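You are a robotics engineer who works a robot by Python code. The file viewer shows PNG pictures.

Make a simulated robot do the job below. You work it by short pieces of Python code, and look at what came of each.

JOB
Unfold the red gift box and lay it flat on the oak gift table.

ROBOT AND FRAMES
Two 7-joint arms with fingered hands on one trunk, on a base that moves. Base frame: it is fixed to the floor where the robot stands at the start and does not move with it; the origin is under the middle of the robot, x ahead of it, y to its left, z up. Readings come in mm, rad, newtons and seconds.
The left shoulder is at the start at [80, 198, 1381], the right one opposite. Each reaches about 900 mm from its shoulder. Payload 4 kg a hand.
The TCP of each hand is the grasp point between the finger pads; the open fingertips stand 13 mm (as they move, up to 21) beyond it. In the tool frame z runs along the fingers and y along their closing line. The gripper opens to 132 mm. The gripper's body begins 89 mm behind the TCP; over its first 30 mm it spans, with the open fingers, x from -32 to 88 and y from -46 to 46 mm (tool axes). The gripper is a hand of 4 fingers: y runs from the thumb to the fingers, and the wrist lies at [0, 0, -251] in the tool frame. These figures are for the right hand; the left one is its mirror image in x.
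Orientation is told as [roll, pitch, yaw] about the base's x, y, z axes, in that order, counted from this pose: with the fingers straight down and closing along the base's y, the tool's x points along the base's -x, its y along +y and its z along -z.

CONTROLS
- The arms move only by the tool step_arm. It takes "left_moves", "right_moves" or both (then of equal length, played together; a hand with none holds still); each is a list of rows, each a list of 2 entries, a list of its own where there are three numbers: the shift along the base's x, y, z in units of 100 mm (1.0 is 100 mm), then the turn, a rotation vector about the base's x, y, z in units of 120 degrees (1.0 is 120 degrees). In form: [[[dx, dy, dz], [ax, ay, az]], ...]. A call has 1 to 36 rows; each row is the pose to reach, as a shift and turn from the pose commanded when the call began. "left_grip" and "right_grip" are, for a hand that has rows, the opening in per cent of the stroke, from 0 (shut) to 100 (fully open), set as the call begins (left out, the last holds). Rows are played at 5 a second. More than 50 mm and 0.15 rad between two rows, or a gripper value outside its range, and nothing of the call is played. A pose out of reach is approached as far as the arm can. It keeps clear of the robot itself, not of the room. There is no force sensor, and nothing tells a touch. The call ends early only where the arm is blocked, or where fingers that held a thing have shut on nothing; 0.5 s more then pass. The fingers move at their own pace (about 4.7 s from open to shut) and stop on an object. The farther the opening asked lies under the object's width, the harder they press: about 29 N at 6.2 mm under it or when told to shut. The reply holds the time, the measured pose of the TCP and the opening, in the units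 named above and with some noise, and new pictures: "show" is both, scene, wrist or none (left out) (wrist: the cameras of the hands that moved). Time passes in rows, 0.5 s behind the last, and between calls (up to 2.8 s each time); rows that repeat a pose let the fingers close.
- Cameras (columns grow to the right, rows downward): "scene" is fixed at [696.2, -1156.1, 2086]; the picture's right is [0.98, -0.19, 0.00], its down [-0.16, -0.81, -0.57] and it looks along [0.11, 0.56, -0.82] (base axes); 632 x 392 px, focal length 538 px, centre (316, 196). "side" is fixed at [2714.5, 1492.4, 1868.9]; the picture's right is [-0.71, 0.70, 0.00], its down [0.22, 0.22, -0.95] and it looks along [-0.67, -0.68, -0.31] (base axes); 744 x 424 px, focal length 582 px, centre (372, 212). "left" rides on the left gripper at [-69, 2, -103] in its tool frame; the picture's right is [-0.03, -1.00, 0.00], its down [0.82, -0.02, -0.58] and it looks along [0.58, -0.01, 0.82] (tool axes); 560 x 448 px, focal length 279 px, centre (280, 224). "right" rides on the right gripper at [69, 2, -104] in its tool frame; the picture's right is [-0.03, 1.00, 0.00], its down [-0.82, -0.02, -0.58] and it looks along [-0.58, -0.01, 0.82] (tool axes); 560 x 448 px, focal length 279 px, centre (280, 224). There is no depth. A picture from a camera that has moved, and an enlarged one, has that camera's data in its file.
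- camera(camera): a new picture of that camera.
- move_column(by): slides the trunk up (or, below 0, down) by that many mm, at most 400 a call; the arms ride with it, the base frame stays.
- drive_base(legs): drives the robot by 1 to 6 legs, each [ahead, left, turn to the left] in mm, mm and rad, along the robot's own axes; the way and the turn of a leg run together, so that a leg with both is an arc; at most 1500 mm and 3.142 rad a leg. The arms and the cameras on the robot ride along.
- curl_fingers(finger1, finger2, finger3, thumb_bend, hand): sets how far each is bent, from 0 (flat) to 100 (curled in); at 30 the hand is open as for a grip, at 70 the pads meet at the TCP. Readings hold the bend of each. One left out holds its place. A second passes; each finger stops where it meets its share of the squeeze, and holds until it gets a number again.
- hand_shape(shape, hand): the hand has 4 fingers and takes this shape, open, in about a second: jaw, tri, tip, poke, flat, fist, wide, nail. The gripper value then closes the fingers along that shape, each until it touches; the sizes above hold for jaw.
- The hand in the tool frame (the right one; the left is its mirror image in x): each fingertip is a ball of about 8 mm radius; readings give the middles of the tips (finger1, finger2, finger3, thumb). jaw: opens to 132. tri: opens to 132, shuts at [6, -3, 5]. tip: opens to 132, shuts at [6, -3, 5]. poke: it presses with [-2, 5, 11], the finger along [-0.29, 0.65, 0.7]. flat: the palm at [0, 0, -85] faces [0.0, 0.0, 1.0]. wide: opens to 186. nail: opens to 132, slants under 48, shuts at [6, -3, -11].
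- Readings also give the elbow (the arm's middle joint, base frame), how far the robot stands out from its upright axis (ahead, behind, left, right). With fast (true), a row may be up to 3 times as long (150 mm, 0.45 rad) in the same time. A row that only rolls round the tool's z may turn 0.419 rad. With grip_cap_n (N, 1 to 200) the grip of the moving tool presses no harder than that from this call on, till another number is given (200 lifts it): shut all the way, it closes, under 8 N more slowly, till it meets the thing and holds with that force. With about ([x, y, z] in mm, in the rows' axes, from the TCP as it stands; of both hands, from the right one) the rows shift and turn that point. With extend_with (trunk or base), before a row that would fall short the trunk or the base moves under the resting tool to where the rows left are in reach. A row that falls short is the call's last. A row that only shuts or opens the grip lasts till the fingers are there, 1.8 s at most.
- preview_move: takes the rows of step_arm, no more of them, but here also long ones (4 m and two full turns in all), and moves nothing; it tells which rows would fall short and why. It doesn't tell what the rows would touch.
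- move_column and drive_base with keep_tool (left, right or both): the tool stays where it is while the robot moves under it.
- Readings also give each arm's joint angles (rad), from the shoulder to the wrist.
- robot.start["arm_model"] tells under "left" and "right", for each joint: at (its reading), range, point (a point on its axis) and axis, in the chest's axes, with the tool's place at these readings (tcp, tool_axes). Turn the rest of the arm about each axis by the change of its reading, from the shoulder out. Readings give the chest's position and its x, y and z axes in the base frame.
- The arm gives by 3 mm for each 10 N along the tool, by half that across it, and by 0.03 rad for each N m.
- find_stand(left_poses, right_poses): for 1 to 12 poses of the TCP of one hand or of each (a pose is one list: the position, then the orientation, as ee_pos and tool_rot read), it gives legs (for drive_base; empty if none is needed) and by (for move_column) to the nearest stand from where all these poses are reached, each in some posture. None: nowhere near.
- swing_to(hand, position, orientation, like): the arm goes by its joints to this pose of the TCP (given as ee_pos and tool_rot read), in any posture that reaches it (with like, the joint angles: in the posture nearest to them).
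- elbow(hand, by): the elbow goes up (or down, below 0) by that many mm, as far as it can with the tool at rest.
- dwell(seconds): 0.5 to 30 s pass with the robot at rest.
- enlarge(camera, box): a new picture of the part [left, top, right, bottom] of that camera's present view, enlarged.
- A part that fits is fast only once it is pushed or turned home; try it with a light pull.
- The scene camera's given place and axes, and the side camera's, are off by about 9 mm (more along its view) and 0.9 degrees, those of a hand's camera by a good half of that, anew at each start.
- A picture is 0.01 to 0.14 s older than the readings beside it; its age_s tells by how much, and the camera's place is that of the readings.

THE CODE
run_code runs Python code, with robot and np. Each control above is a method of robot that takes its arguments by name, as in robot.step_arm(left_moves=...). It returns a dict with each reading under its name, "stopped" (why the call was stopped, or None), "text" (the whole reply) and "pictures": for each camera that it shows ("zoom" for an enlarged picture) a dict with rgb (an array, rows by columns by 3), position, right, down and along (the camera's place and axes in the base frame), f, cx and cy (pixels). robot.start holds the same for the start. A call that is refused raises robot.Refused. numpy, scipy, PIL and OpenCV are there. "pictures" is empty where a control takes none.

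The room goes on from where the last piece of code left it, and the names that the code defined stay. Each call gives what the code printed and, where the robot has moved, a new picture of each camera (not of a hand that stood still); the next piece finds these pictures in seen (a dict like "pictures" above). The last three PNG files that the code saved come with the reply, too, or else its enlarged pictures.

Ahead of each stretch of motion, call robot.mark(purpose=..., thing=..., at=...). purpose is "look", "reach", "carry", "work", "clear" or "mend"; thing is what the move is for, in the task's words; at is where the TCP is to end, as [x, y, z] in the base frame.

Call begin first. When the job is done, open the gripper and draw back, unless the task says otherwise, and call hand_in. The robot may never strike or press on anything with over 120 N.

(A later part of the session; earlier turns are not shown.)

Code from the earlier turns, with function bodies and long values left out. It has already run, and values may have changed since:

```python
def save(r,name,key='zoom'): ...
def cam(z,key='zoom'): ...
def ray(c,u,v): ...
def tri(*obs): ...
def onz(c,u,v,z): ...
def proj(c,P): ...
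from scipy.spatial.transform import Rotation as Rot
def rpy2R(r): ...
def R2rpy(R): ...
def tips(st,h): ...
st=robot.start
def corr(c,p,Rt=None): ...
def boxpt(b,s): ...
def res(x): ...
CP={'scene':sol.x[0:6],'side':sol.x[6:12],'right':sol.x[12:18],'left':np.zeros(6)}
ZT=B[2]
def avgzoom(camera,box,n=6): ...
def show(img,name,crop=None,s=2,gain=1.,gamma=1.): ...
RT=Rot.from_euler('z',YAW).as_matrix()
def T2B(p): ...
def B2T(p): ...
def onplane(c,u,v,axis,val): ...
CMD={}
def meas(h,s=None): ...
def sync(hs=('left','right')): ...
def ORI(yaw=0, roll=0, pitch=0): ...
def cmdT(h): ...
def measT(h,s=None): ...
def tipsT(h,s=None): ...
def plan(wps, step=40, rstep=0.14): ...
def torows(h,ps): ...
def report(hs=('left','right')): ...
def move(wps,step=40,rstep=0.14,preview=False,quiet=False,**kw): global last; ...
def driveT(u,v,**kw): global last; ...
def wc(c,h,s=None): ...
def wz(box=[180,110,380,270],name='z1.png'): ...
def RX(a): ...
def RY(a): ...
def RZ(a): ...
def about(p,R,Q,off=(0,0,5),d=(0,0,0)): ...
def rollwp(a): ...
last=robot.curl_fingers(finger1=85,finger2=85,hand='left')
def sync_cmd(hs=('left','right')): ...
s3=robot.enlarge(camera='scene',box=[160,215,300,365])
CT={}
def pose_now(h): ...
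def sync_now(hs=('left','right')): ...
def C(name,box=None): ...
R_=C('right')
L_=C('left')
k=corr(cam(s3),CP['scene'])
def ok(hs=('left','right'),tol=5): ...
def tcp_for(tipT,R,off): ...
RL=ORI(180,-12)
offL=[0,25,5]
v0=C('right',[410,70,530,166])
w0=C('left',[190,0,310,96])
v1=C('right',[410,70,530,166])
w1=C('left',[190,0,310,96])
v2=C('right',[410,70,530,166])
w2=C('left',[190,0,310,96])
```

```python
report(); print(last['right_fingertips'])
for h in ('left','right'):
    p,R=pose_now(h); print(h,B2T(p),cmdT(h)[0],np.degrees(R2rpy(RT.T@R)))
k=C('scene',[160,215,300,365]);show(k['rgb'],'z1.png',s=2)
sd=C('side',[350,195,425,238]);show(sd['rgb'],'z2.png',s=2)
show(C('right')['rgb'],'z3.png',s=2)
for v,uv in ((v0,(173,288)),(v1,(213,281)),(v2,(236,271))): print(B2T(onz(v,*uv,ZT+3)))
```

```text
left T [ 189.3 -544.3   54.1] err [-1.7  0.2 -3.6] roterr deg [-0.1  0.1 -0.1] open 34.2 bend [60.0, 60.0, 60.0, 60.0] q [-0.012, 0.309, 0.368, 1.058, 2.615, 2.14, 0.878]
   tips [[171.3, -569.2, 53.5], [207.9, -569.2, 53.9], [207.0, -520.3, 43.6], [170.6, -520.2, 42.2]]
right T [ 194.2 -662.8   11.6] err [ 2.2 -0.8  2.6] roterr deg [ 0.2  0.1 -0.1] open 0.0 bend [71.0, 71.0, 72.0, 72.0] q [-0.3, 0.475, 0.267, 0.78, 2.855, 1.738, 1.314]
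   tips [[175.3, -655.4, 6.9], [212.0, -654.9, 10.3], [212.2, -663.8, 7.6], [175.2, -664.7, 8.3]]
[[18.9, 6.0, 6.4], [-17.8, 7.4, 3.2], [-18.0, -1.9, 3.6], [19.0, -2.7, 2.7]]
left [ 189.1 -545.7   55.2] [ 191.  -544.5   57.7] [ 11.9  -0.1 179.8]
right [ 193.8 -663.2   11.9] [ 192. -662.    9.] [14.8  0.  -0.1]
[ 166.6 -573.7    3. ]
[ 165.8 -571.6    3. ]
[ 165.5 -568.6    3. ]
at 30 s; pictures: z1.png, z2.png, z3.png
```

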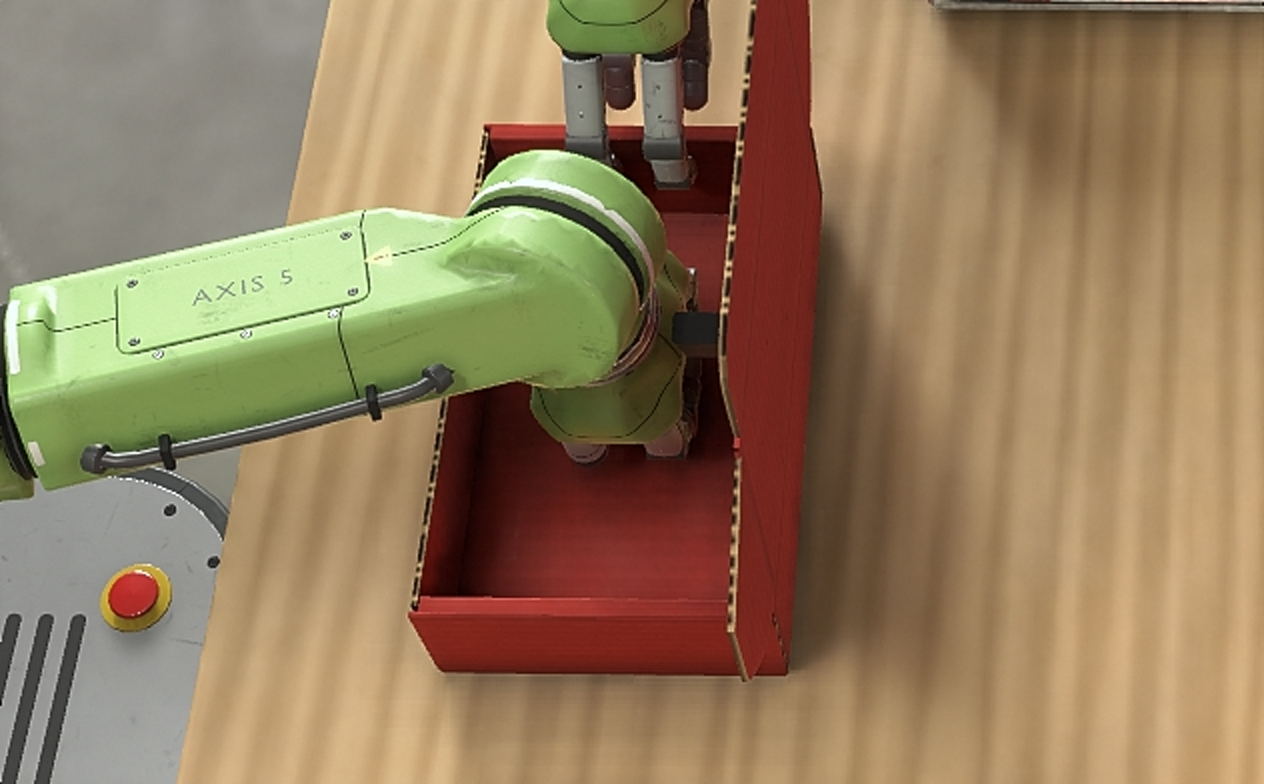

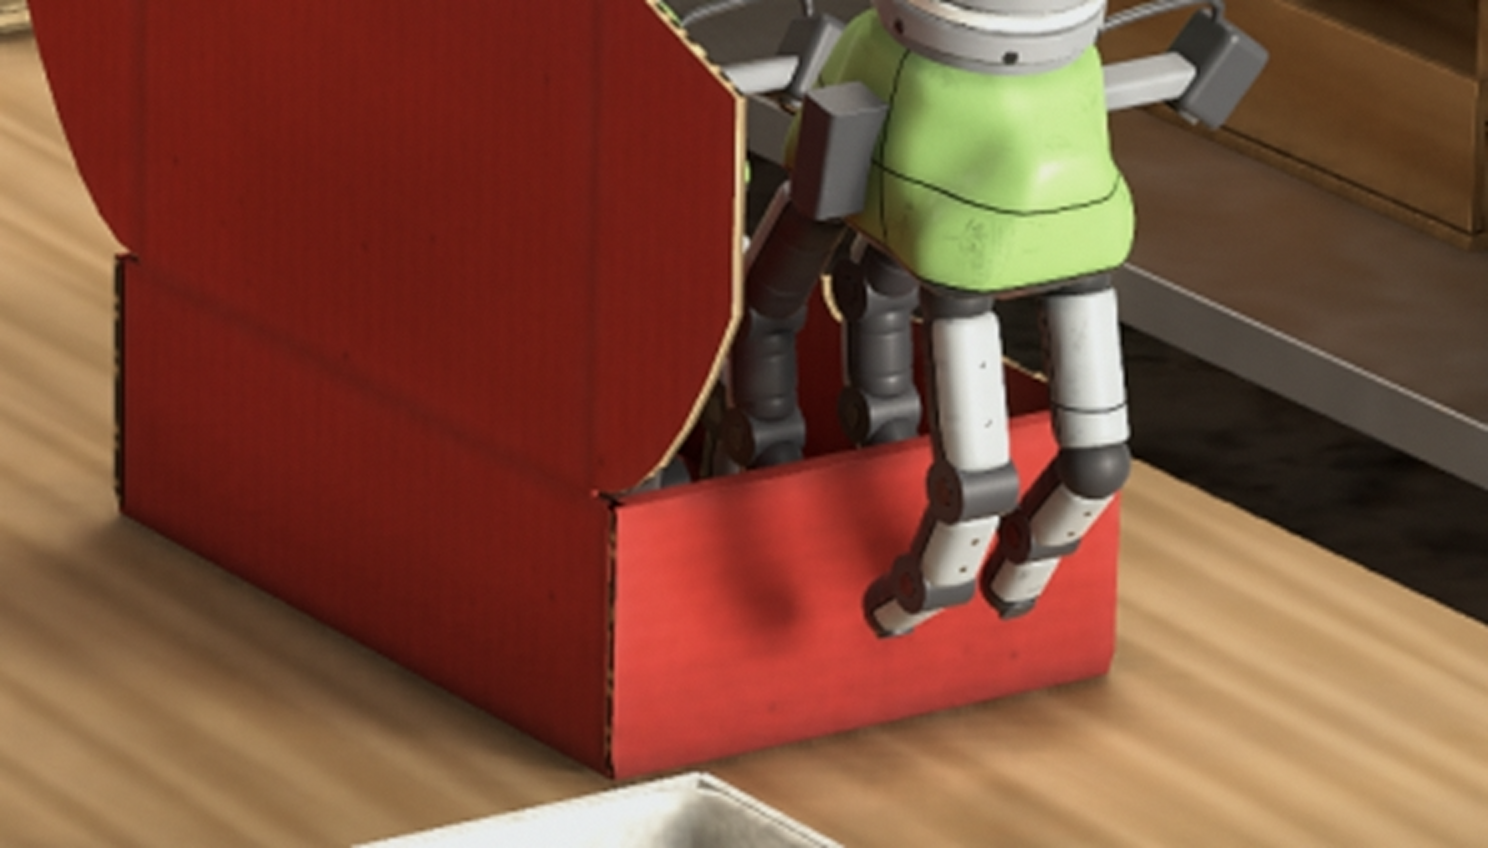

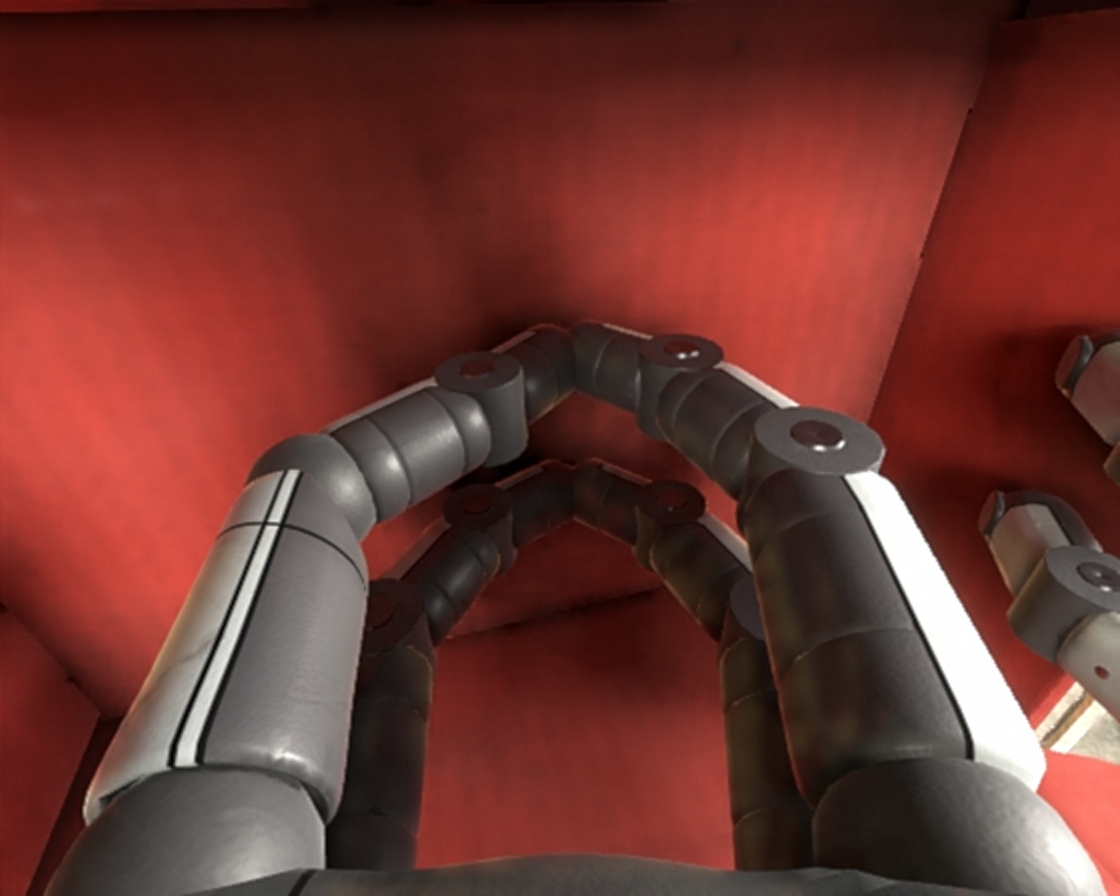

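```python
for uv in [(484,125),(812,127),(409,614),(420,597),(728,600)]: print('S top',B2T(onz(k,uv[0]/2,uv[1]/2,ZT+73.6)))
for uv in [(440,670),(788,674)]: print('S bot',B2T(onz(k,uv[0]/2,uv[1]/2,ZT)))
robot.mark(purpose='reach',thing='red gift box',at=T2B([186,-710,11]).tolist())
r=move({'right':[([191,-663,16],ORI(0,14.5)),([189,-672,32],ORI(0,11)),([186,-700,30],ORI(0,0))],
        'left':[(tcp_for([191,-579,56],RL,offL),RL),(tcp_for([191,-582,50],RL,offL),RL),(tcp_for([191,-581,40],RL,offL),RL)]},step=[5,8,4],right_grip=100); ok()
```

```text
S top [ 112.  -553.8   73.6]
S top [ 272.8 -553.5   73.6]
S top [ 111.9 -801.9   73.6]
S top [ 115.6 -794.1   73.6]
S top [ 251.6 -794.1   73.6]
S bot [ 111.3 -801.     0. ]
S bot [ 272.  -801.3    0. ]
13 rows, t 33.2
right T [ 187.4 -700.8   29.6] err [ 1.4 -0.8 -0.4] roterr deg [ 0.1 -0.  -0.3] open 132.2 bend [30.0, 30.0, 30.0, 25.0] q [-0.351, 0.426, 0.372, 0.798, 2.512, 1.941, 1.293]
   tips [[170.1, -626.8, 24.2], [206.7, -627.0, 24.1], [205.2, -774.7, 24.3], [168.0, -774.2, 24.3]]
left T [ 190.5 -554.1   38.9] err [-0.5  1.4 -0.8] roterr deg [-0.1 -0.1 -0.1] open 34.3 bend [60.0, 60.0, 60.0, 60.0] q [-0.031, 0.328, 0.325, 1.035, 2.66, 2.061, 0.932]
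   tips [[172.5, -579.1, 38.3], [209.1, -579.1, 38.7], [208.2, -530.1, 28.4], [171.8, -530.1, 26.9]]
at 33 s; pictures: scene, right, left, side
```

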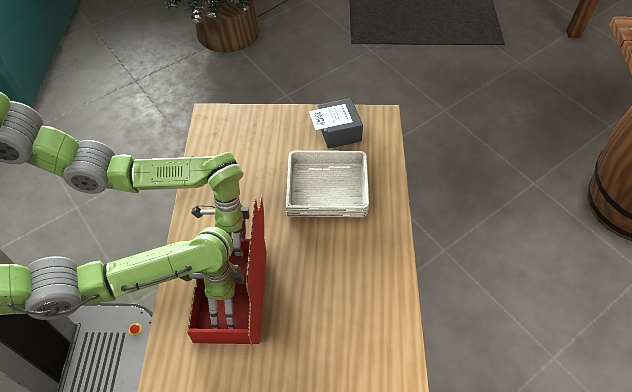

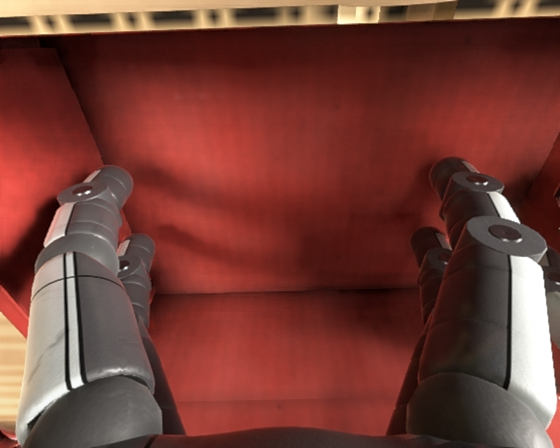

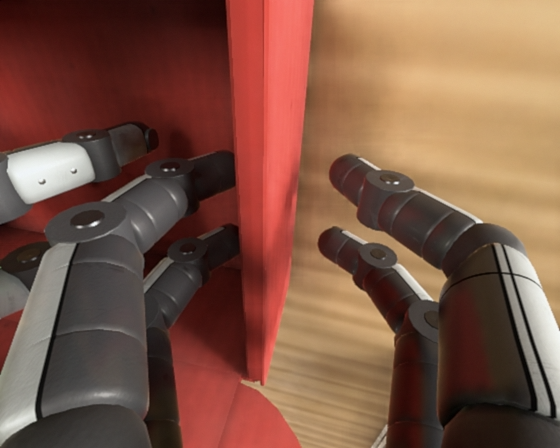

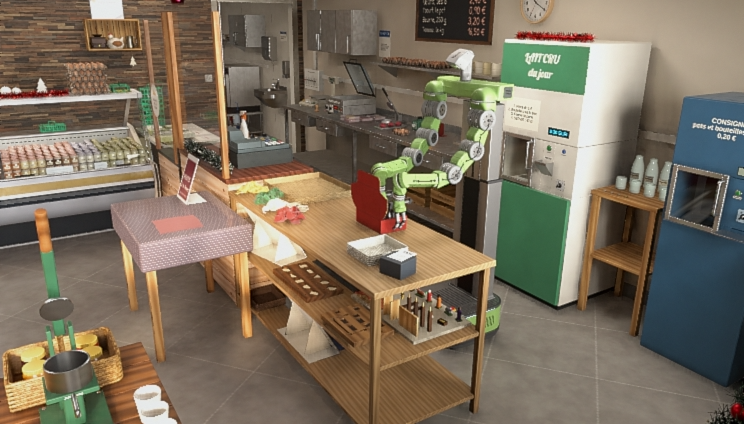

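```python
r=move({'right':[([186,-711,20],ORI(0,0)),([186,-712,9],ORI(0,0))]},step=[15,6]); ok(tol=9)
robot.mark(purpose='work',thing='red gift box',at=T2B(tcp_for([191,-560,60],RL,offL)).tolist())
bx=[470,110,560,230]
def snapL(): return C('right',bx),C('scene',[180,222,260,272])
v0,w0=snapL()
r=move({'left':[(tcp_for([191,-561,40],RL,offL),RL)]},step=5); report(['right']); print(last['left_fingertips'],last['right_fingertips']); ok(tol=9)
v1,w1=snapL()
r=move({'left':[(tcp_for([191,-560,58],RL,offL),RL)]},step=3); report(['right']); print(last['left_fingertips'],last['right_fingertips'])
v2,w2=snapL()
show(np.hstack([v['rgb'] for v in (v0,v1,v2)]),'z1.png',s=1,gain=1.2,gamma=.8)
show(np.hstack([v['rgb'] for v in (w0,w1,w2)]),'z2.png',s=1,gain=1.2,gamma=.8)
```

```text
3 rows, t 34.3
right T [ 186.5 -713.9   10.5] err [ 0.5 -1.9  1.5] roterr deg [-0.  -0.1 -0.3] open 132.2 bend [30.0, 30.0, 30.0, 25.0] q [-0.326, 0.435, 0.328, 0.784, 2.546, 1.868, 1.306]
   tips [[169.3, -639.9, 4.9], [205.9, -640.1, 4.9], [204.4, -787.8, 5.4], [167.2, -787.3, 5.3]]
4 rows, t 35.6
left T [ 189.7 -537.1   38.2] err [-1.3 -1.6 -1.5] roterr deg [-0.3 -0.1 -0.1] open 36.3 bend [56.0, 56.0, 60.0, 60.0] q [0.005, 0.326, 0.328, 1.031, 2.656, 2.072, 0.888]
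   tips [[171.8, -568.3, 39.2], [207.7, -568.1, 39.0], [207.4, -513.2, 27.6], [171.0, -513.1, 26.1]]
right T [ 188.4 -713.    11.3] err [ 2.4 -1.   2.3] roterr deg [-0.  -0.3 -0.2] open 130.6 bend [29.0, 28.0, 31.0, 31.0] q [-0.33, 0.436, 0.328, 0.782, 2.545, 1.869, 1.307]
   tips [[170.0, -637.6, 5.7], [206.5, -638.5, 5.9], [205.5, -784.9, 4.6], [170.1, -785.1, 5.9]]
[[-17.9, 30.7, 5.6], [18.0, 30.4, 5.8], [17.6, -25.7, 5.2], [-18.8, -26.0, 6.6]] [[18.7, 75.3, 5.5], [-17.8, 74.6, 5.4], [-17.4, -71.8, 6.7], [18.0, -72.2, 5.3]]
7 rows, t 37.5
left T [ 187.1 -536.3   51.5] err [-3.9 -1.8 -6.2] roterr deg [-0.   0.2 -0.1] open 34.7 bend [59.0, 59.0, 60.0, 60.0] q [0.002, 0.304, 0.368, 1.058, 2.615, 2.142, 0.862]
   tips [[168.8, -562.5, 51.9], [204.3, -562.9, 51.7], [204.7, -512.3, 41.0], [168.3, -512.2, 39.6]]
right T [ 188.6 -708.2   13.4] err [2.6 3.8 4.4] roterr deg [ 1.3 -0.1  0.1] open 131.6 bend [30.0, 30.0, 31.0, 30.0] q [-0.328, 0.433, 0.333, 0.789, 2.566, 1.873, 1.297]
   tips [[170.6, -634.6, 9.8], [206.4, -633.4, 10.1], [206.1, -779.9, 5.1], [170.3, -780.3, 5.0]]
[[-18.2, 25.8, 5.1], [17.3, 26.1, 5.3], [17.6, -25.7, 5.2], [-18.8, -26.0, 6.6]] [[17.9, 73.6, 5.1], [-17.9, 74.7, 4.9], [-17.4, -71.8, 6.7], [18.4, -72.2, 6.7]]
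at 37 s; pictures: scene, right, left, side, z1.png, z2.png
```

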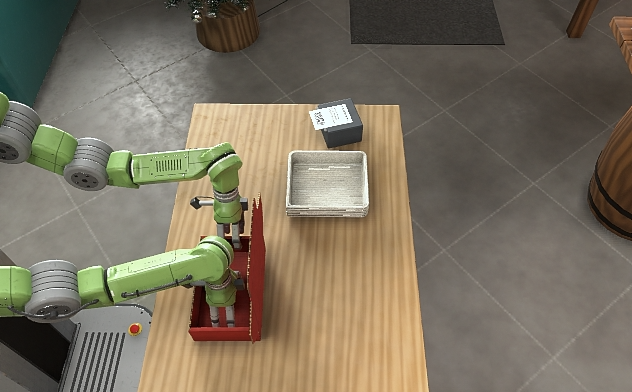

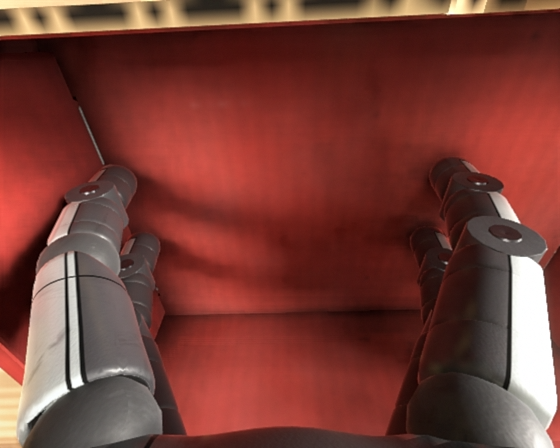

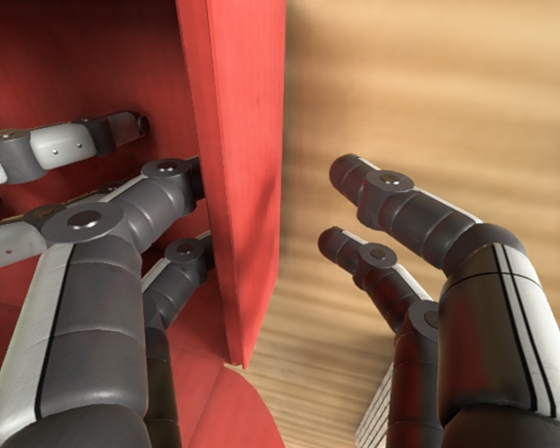

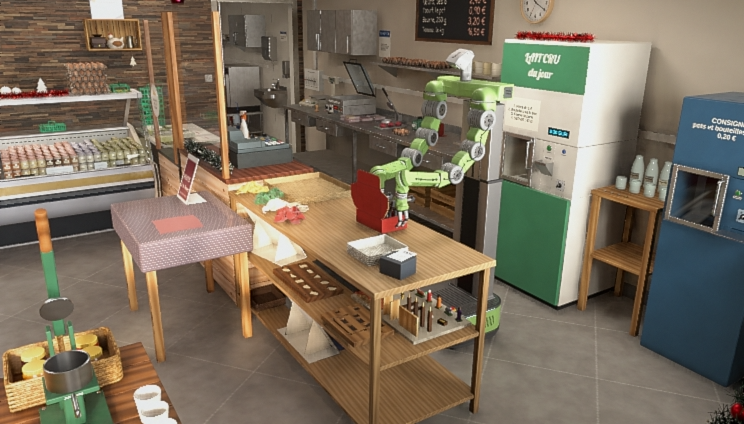

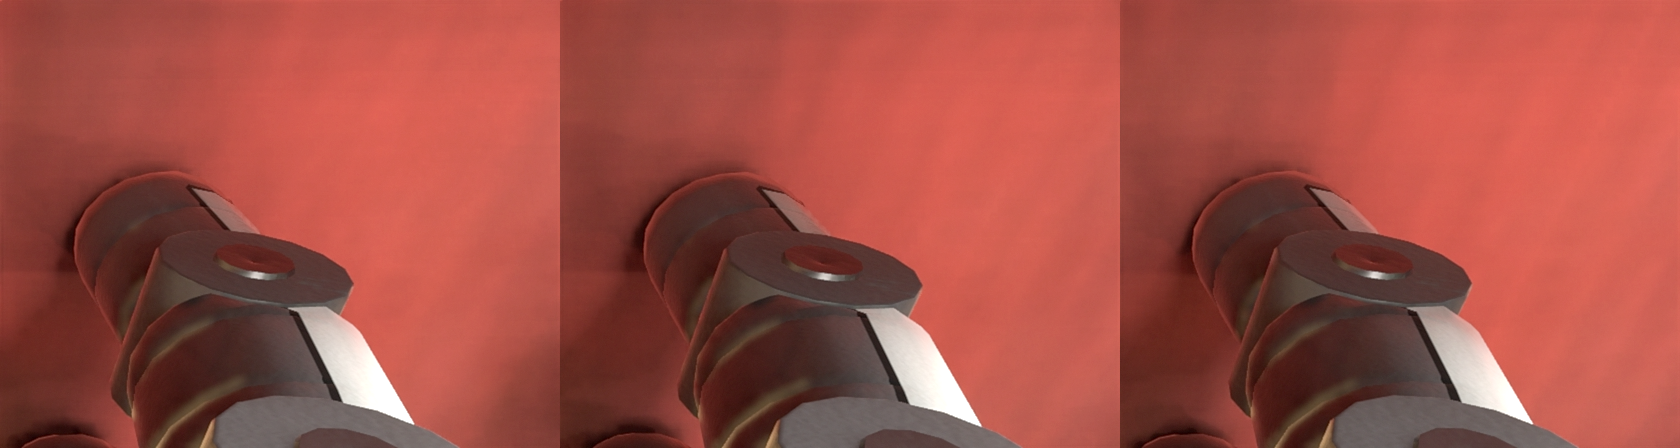

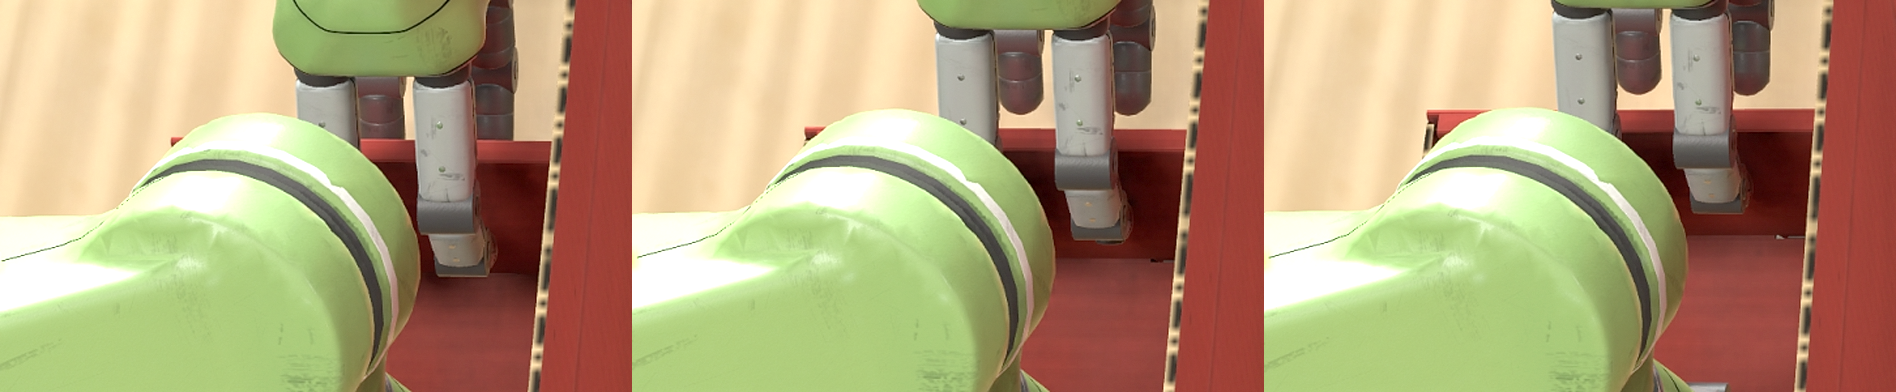

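```python
a=C('right',[50,90,140,170]);show(a['rgb'],'z1.png',s=2,gain=1.5,gamma=.7)
b=C('left',[195,320,285,392]);c=C('right',[490,225,560,290]);show(np.hstack([b['rgb'],c['rgb']]),'z2.png',s=1.5,gain=1.2,gamma=.8)
sd=C('side',[365,205,425,239]);show(sd['rgb'],'z3.png',s=2)
```

```text
at 37 s; pictures: z1.png, z2.png, z3.png
```

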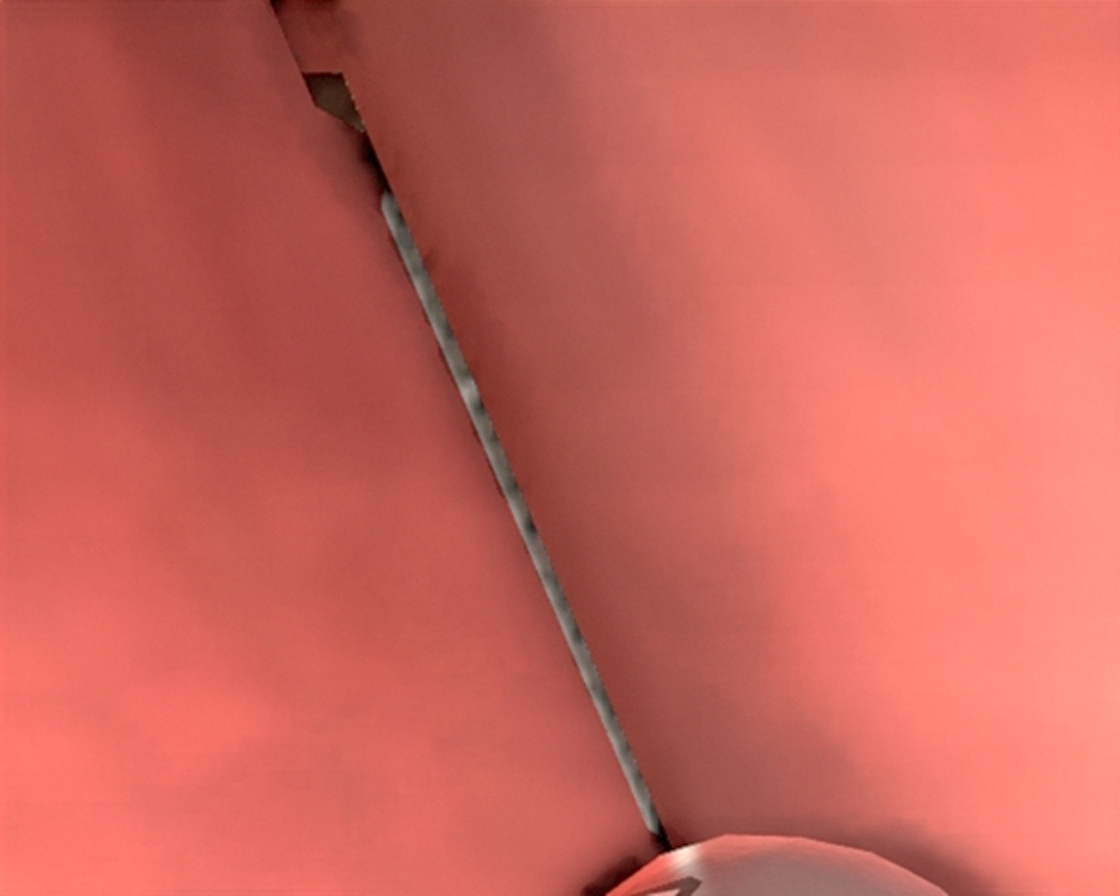

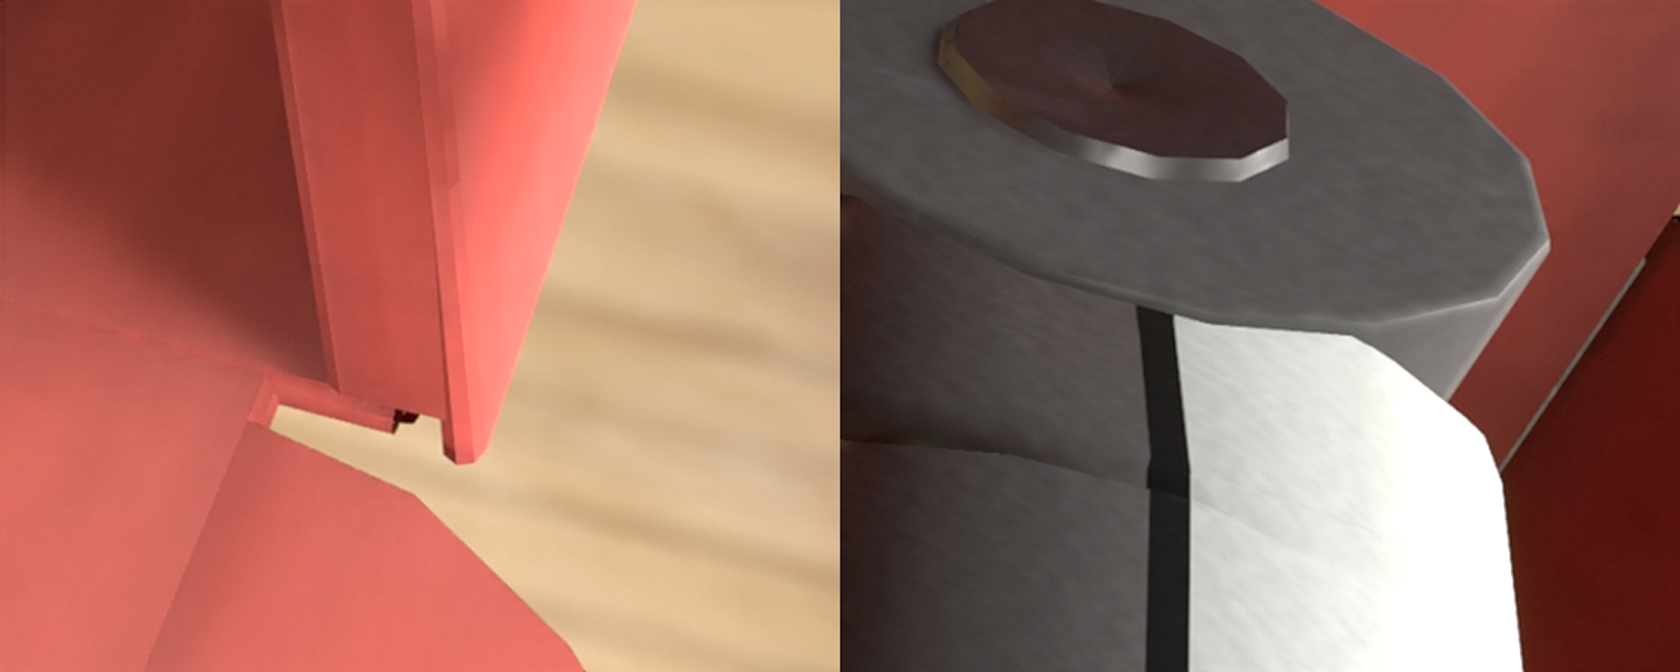

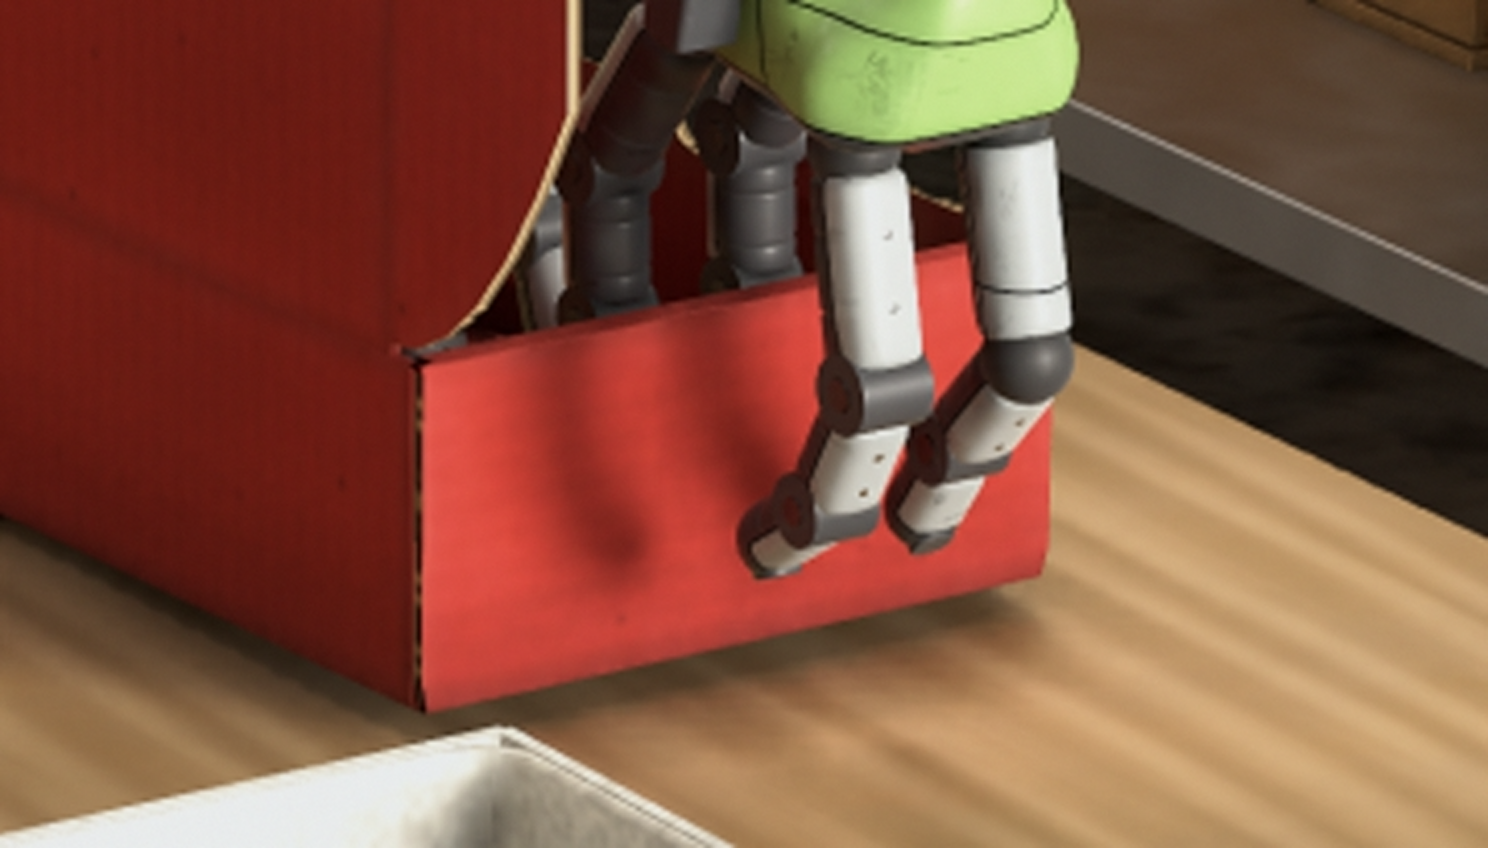

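```python
def snapL(): return C('right',[490,215,560,295]),C('scene',[205,226,255,262]),C('left',[190,300,300,388])
def showL(*ss):
    show(np.vstack([np.hstack([s[0]['rgb'] for s in ss]),np.hstack([s[2]['rgb'] for s in ss])]),'z1.png',s=1,gain=1.3,gamma=.75)
    show(np.hstack([s[1]['rgb'] for s in ss]),'z2.png',s=1,gain=1.3,gamma=.75)
sa=snapL()
r=move({'right':[([186,-714,4],ORI(0,-2))],'left':[(tcp_for([192,-557,63],RL,offL),RL)]},step=2); print(last['left_fingertips'],last['right_fingertips'])
sb=snapL();showL(sa,sb)
```

```text
3 rows, t 38.6
right T [ 189.6 -708.9   12.2] err [3.6 5.1 8.2] roterr deg [ 1.6 -0.4  0.2] open 128.9 bend [30.0, 30.0, 31.0, 31.0] q [-0.34, 0.449, 0.319, 0.771, 2.543, 1.857, 1.318]
   tips [[171.5, -635.4, 6.4], [207.3, -634.2, 6.9], [207.4, -780.7, 6.1], [171.5, -781.0, 7.2]]
left T [ 187.  -534.4   55.4] err [-5.  -2.9 -7.3] roterr deg [-0.1  0.2 -0.1] open 34.6 bend [58.0, 58.0, 60.0, 60.0] q [0.005, 0.302, 0.377, 1.059, 2.606, 2.157, 0.85]
   tips [[169.0, -562.5, 55.4], [204.7, -561.7, 54.1], [204.6, -510.5, 44.8], [168.2, -510.4, 43.5]]
[[-17.9, 27.5, 5.9], [17.8, 26.3, 6.9], [17.6, -25.7, 5.2], [-18.8, -26.0, 6.6]] [[17.9, 73.6, 5.1], [-17.9, 74.7, 4.9], [-17.4, -71.8, 6.7], [18.5, -72.0, 5.3]]
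at 39 s; pictures: scene, left, side, z1.png, z2.png
```

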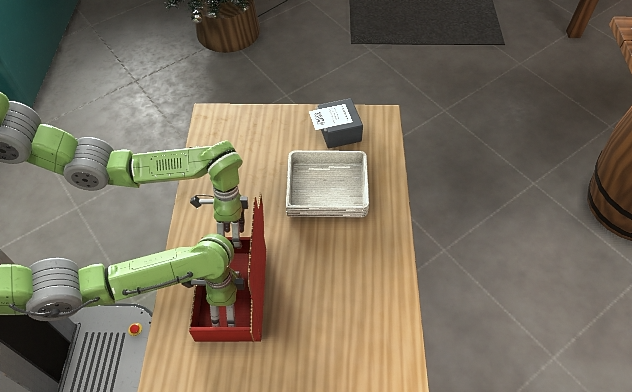

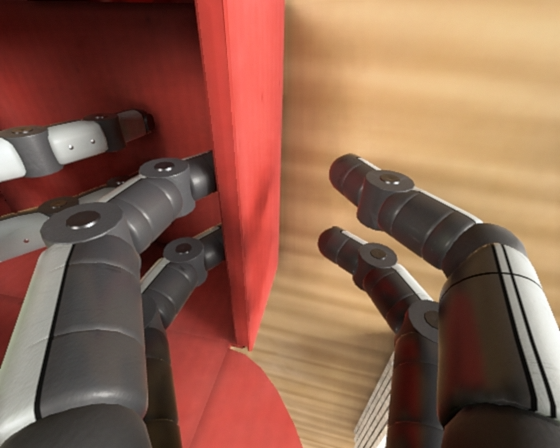

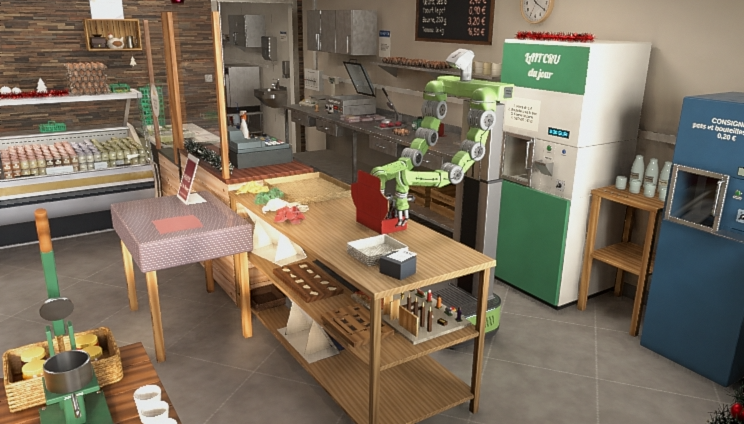

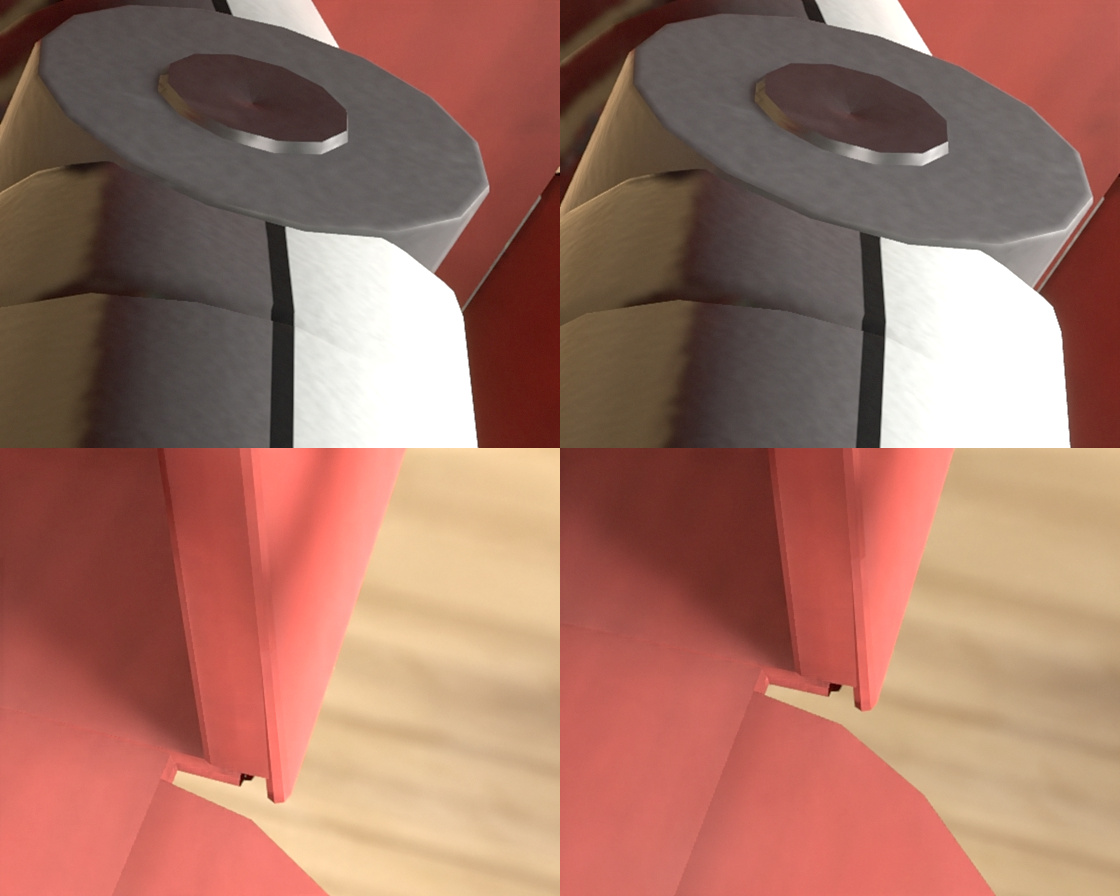

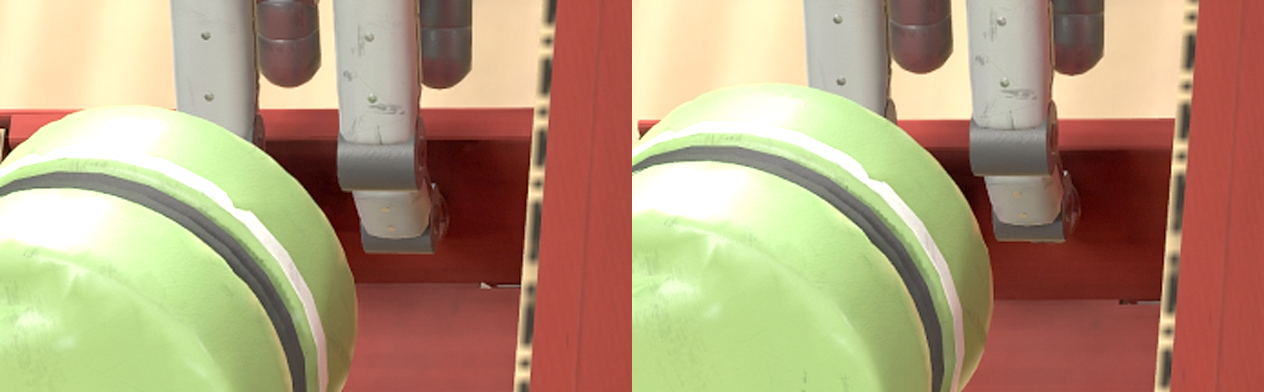

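```python
def zoomat(name,PT,w=50):
    c=C(name); u,v=proj(c,T2B(PT)); H,W=c['rgb'].shape[:2]; h=w*H/W
    u=min(max(u,w/2),W-w/2);v=min(max(v,h/2),H-h/2)
    return C(name,[int(u-w/2),int(v-h/2),int(u+w/2),int(v+h/2)])
e0=zoomat('left',[268,-553,75],60); f0=C('right',[500,225,560,273])
r=move({'left':[(tcp_for([192,-555,73],RL,offL),RL)]},step=2.5); report(['right']); print(last['left_fingertips'])
e1=zoomat('left',[268,-553,75],60); f1=C('right',[500,225,560,273])
show(np.vstack([np.hstack([e0['rgb'],e1['rgb']]),np.hstack([f0['rgb'],f1['rgb']])]),'z1.png',s=1.4,gain=1.2,gamma=.9)
```

```text
5 rows, t 40.1
left T [ 188.1 -534.4   63.7] err [-3.9 -4.9 -9. ] roterr deg [ 0.   0.4 -0.3] open 34.4 bend [58.0, 59.0, 60.0, 60.0] q [0.005, 0.297, 0.398, 1.065, 2.581, 2.196, 0.831]
   tips [[170.1, -562.5, 63.7], [205.8, -560.3, 62.9], [205.8, -510.4, 53.1], [169.3, -510.3, 51.9]]
right T [ 189.7 -706.6   11.2] err [3.7 7.4 7.2] roterr deg [ 2.1 -0.3  0.1] open 131.6 bend [30.0, 30.0, 31.0, 30.0] q [-0.339, 0.449, 0.321, 0.775, 2.548, 1.861, 1.314]
   tips [[171.7, -633.0, 6.1], [207.5, -631.8, 6.5], [207.3, -778.3, 4.4], [171.4, -779.8, 4.6]]
[[-17.9, 27.5, 5.9], [17.8, 25.1, 6.0], [17.6, -25.7, 5.2], [-18.8, -26.0, 6.6]]
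at 40 s; pictures: scene, left, side, z1.png
```

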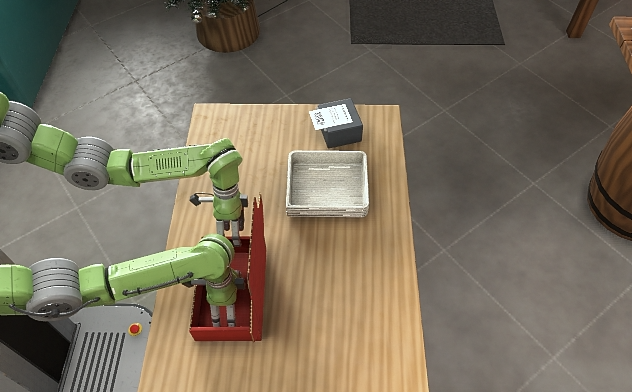

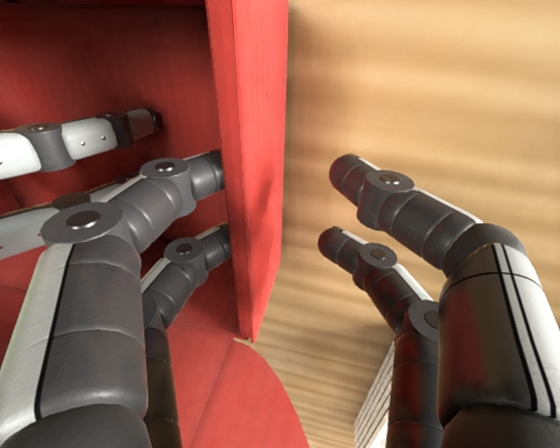

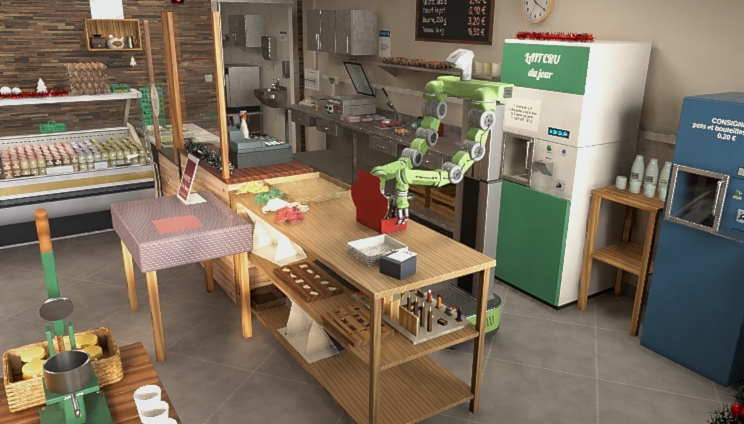

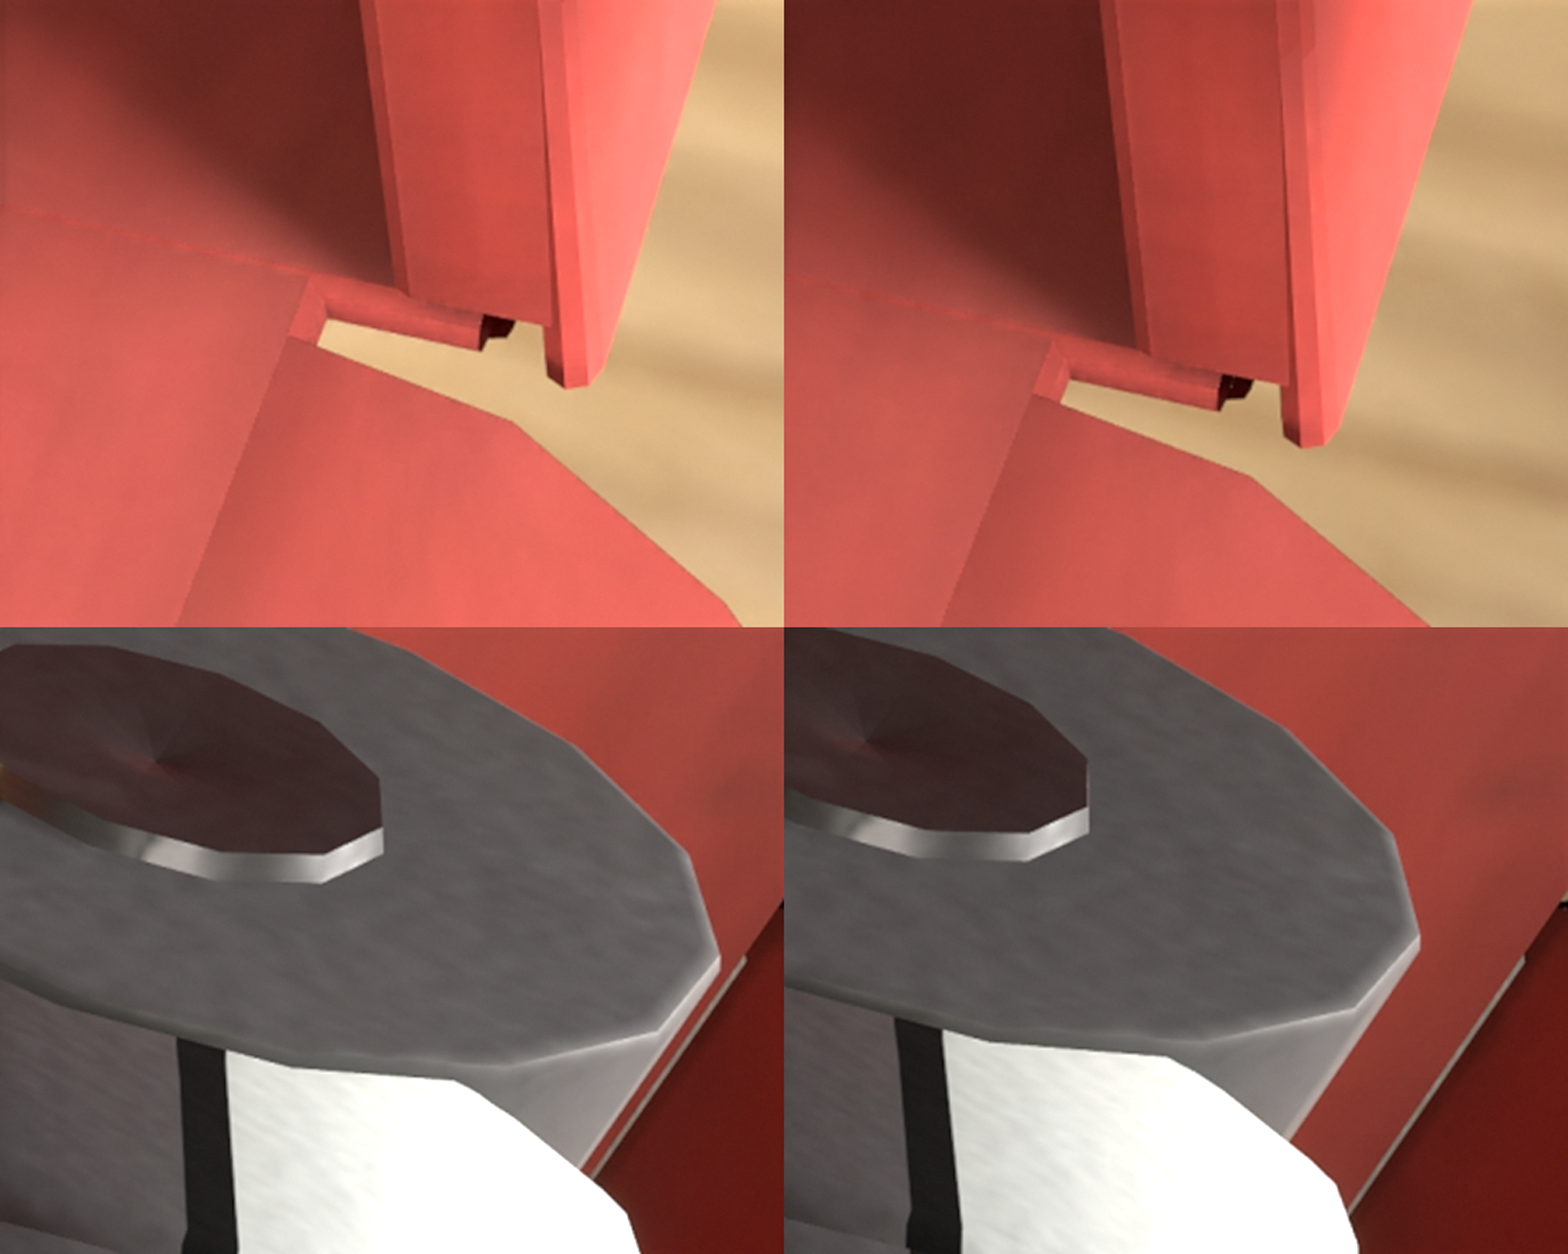

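```python
r=move({'left':[(tcp_for([192,-554,79],RL,offL),RL)]},step=2); report(['right']); print(last['left_fingertips'])
e2=zoomat('left',[268,-553,75],60); f2=C('right',[500,225,560,273])
show(np.vstack([np.hstack([e1['rgb'],e2['rgb']]),np.hstack([f1['rgb'],f2['rgb']])]),'z1.png',s=1.4,gain=1.2,gamma=.9)
sd=C('side',[365,200,425,234]);show(sd['rgb'],'z2.png',s=2)
```

```text
4 rows, t 41.4
left T [ 187.6 -534.4   70.6] err [-4.4 -5.9 -8.1] roterr deg [ 0.   0.4 -0.1] open 34.3 bend [59.0, 59.0, 60.0, 60.0] q [0.005, 0.291, 0.412, 1.072, 2.567, 2.22, 0.82]
   tips [[168.8, -560.9, 71.6], [205.8, -560.5, 70.3], [205.2, -510.4, 60.0], [168.8, -510.3, 58.8]]
right T [ 189.4 -705.5   12.8] err [3.4 8.5 8.8] roterr deg [ 2.6 -0.5  0.2] open 130.4 bend [30.0, 30.0, 31.0, 31.0] q [-0.337, 0.442, 0.326, 0.784, 2.559, 1.861, 1.309]
   tips [[171.3, -631.9, 8.3], [207.1, -630.7, 8.8], [207.2, -777.2, 5.4], [172.3, -778.8, 6.2]]
[[-18.8, 26.1, 4.6], [18.3, 25.4, 5.5], [17.6, -25.7, 5.2], [-18.8, -26.0, 6.6]]
at 41 s; pictures: scene, left, side, z1.png, z2.png
```

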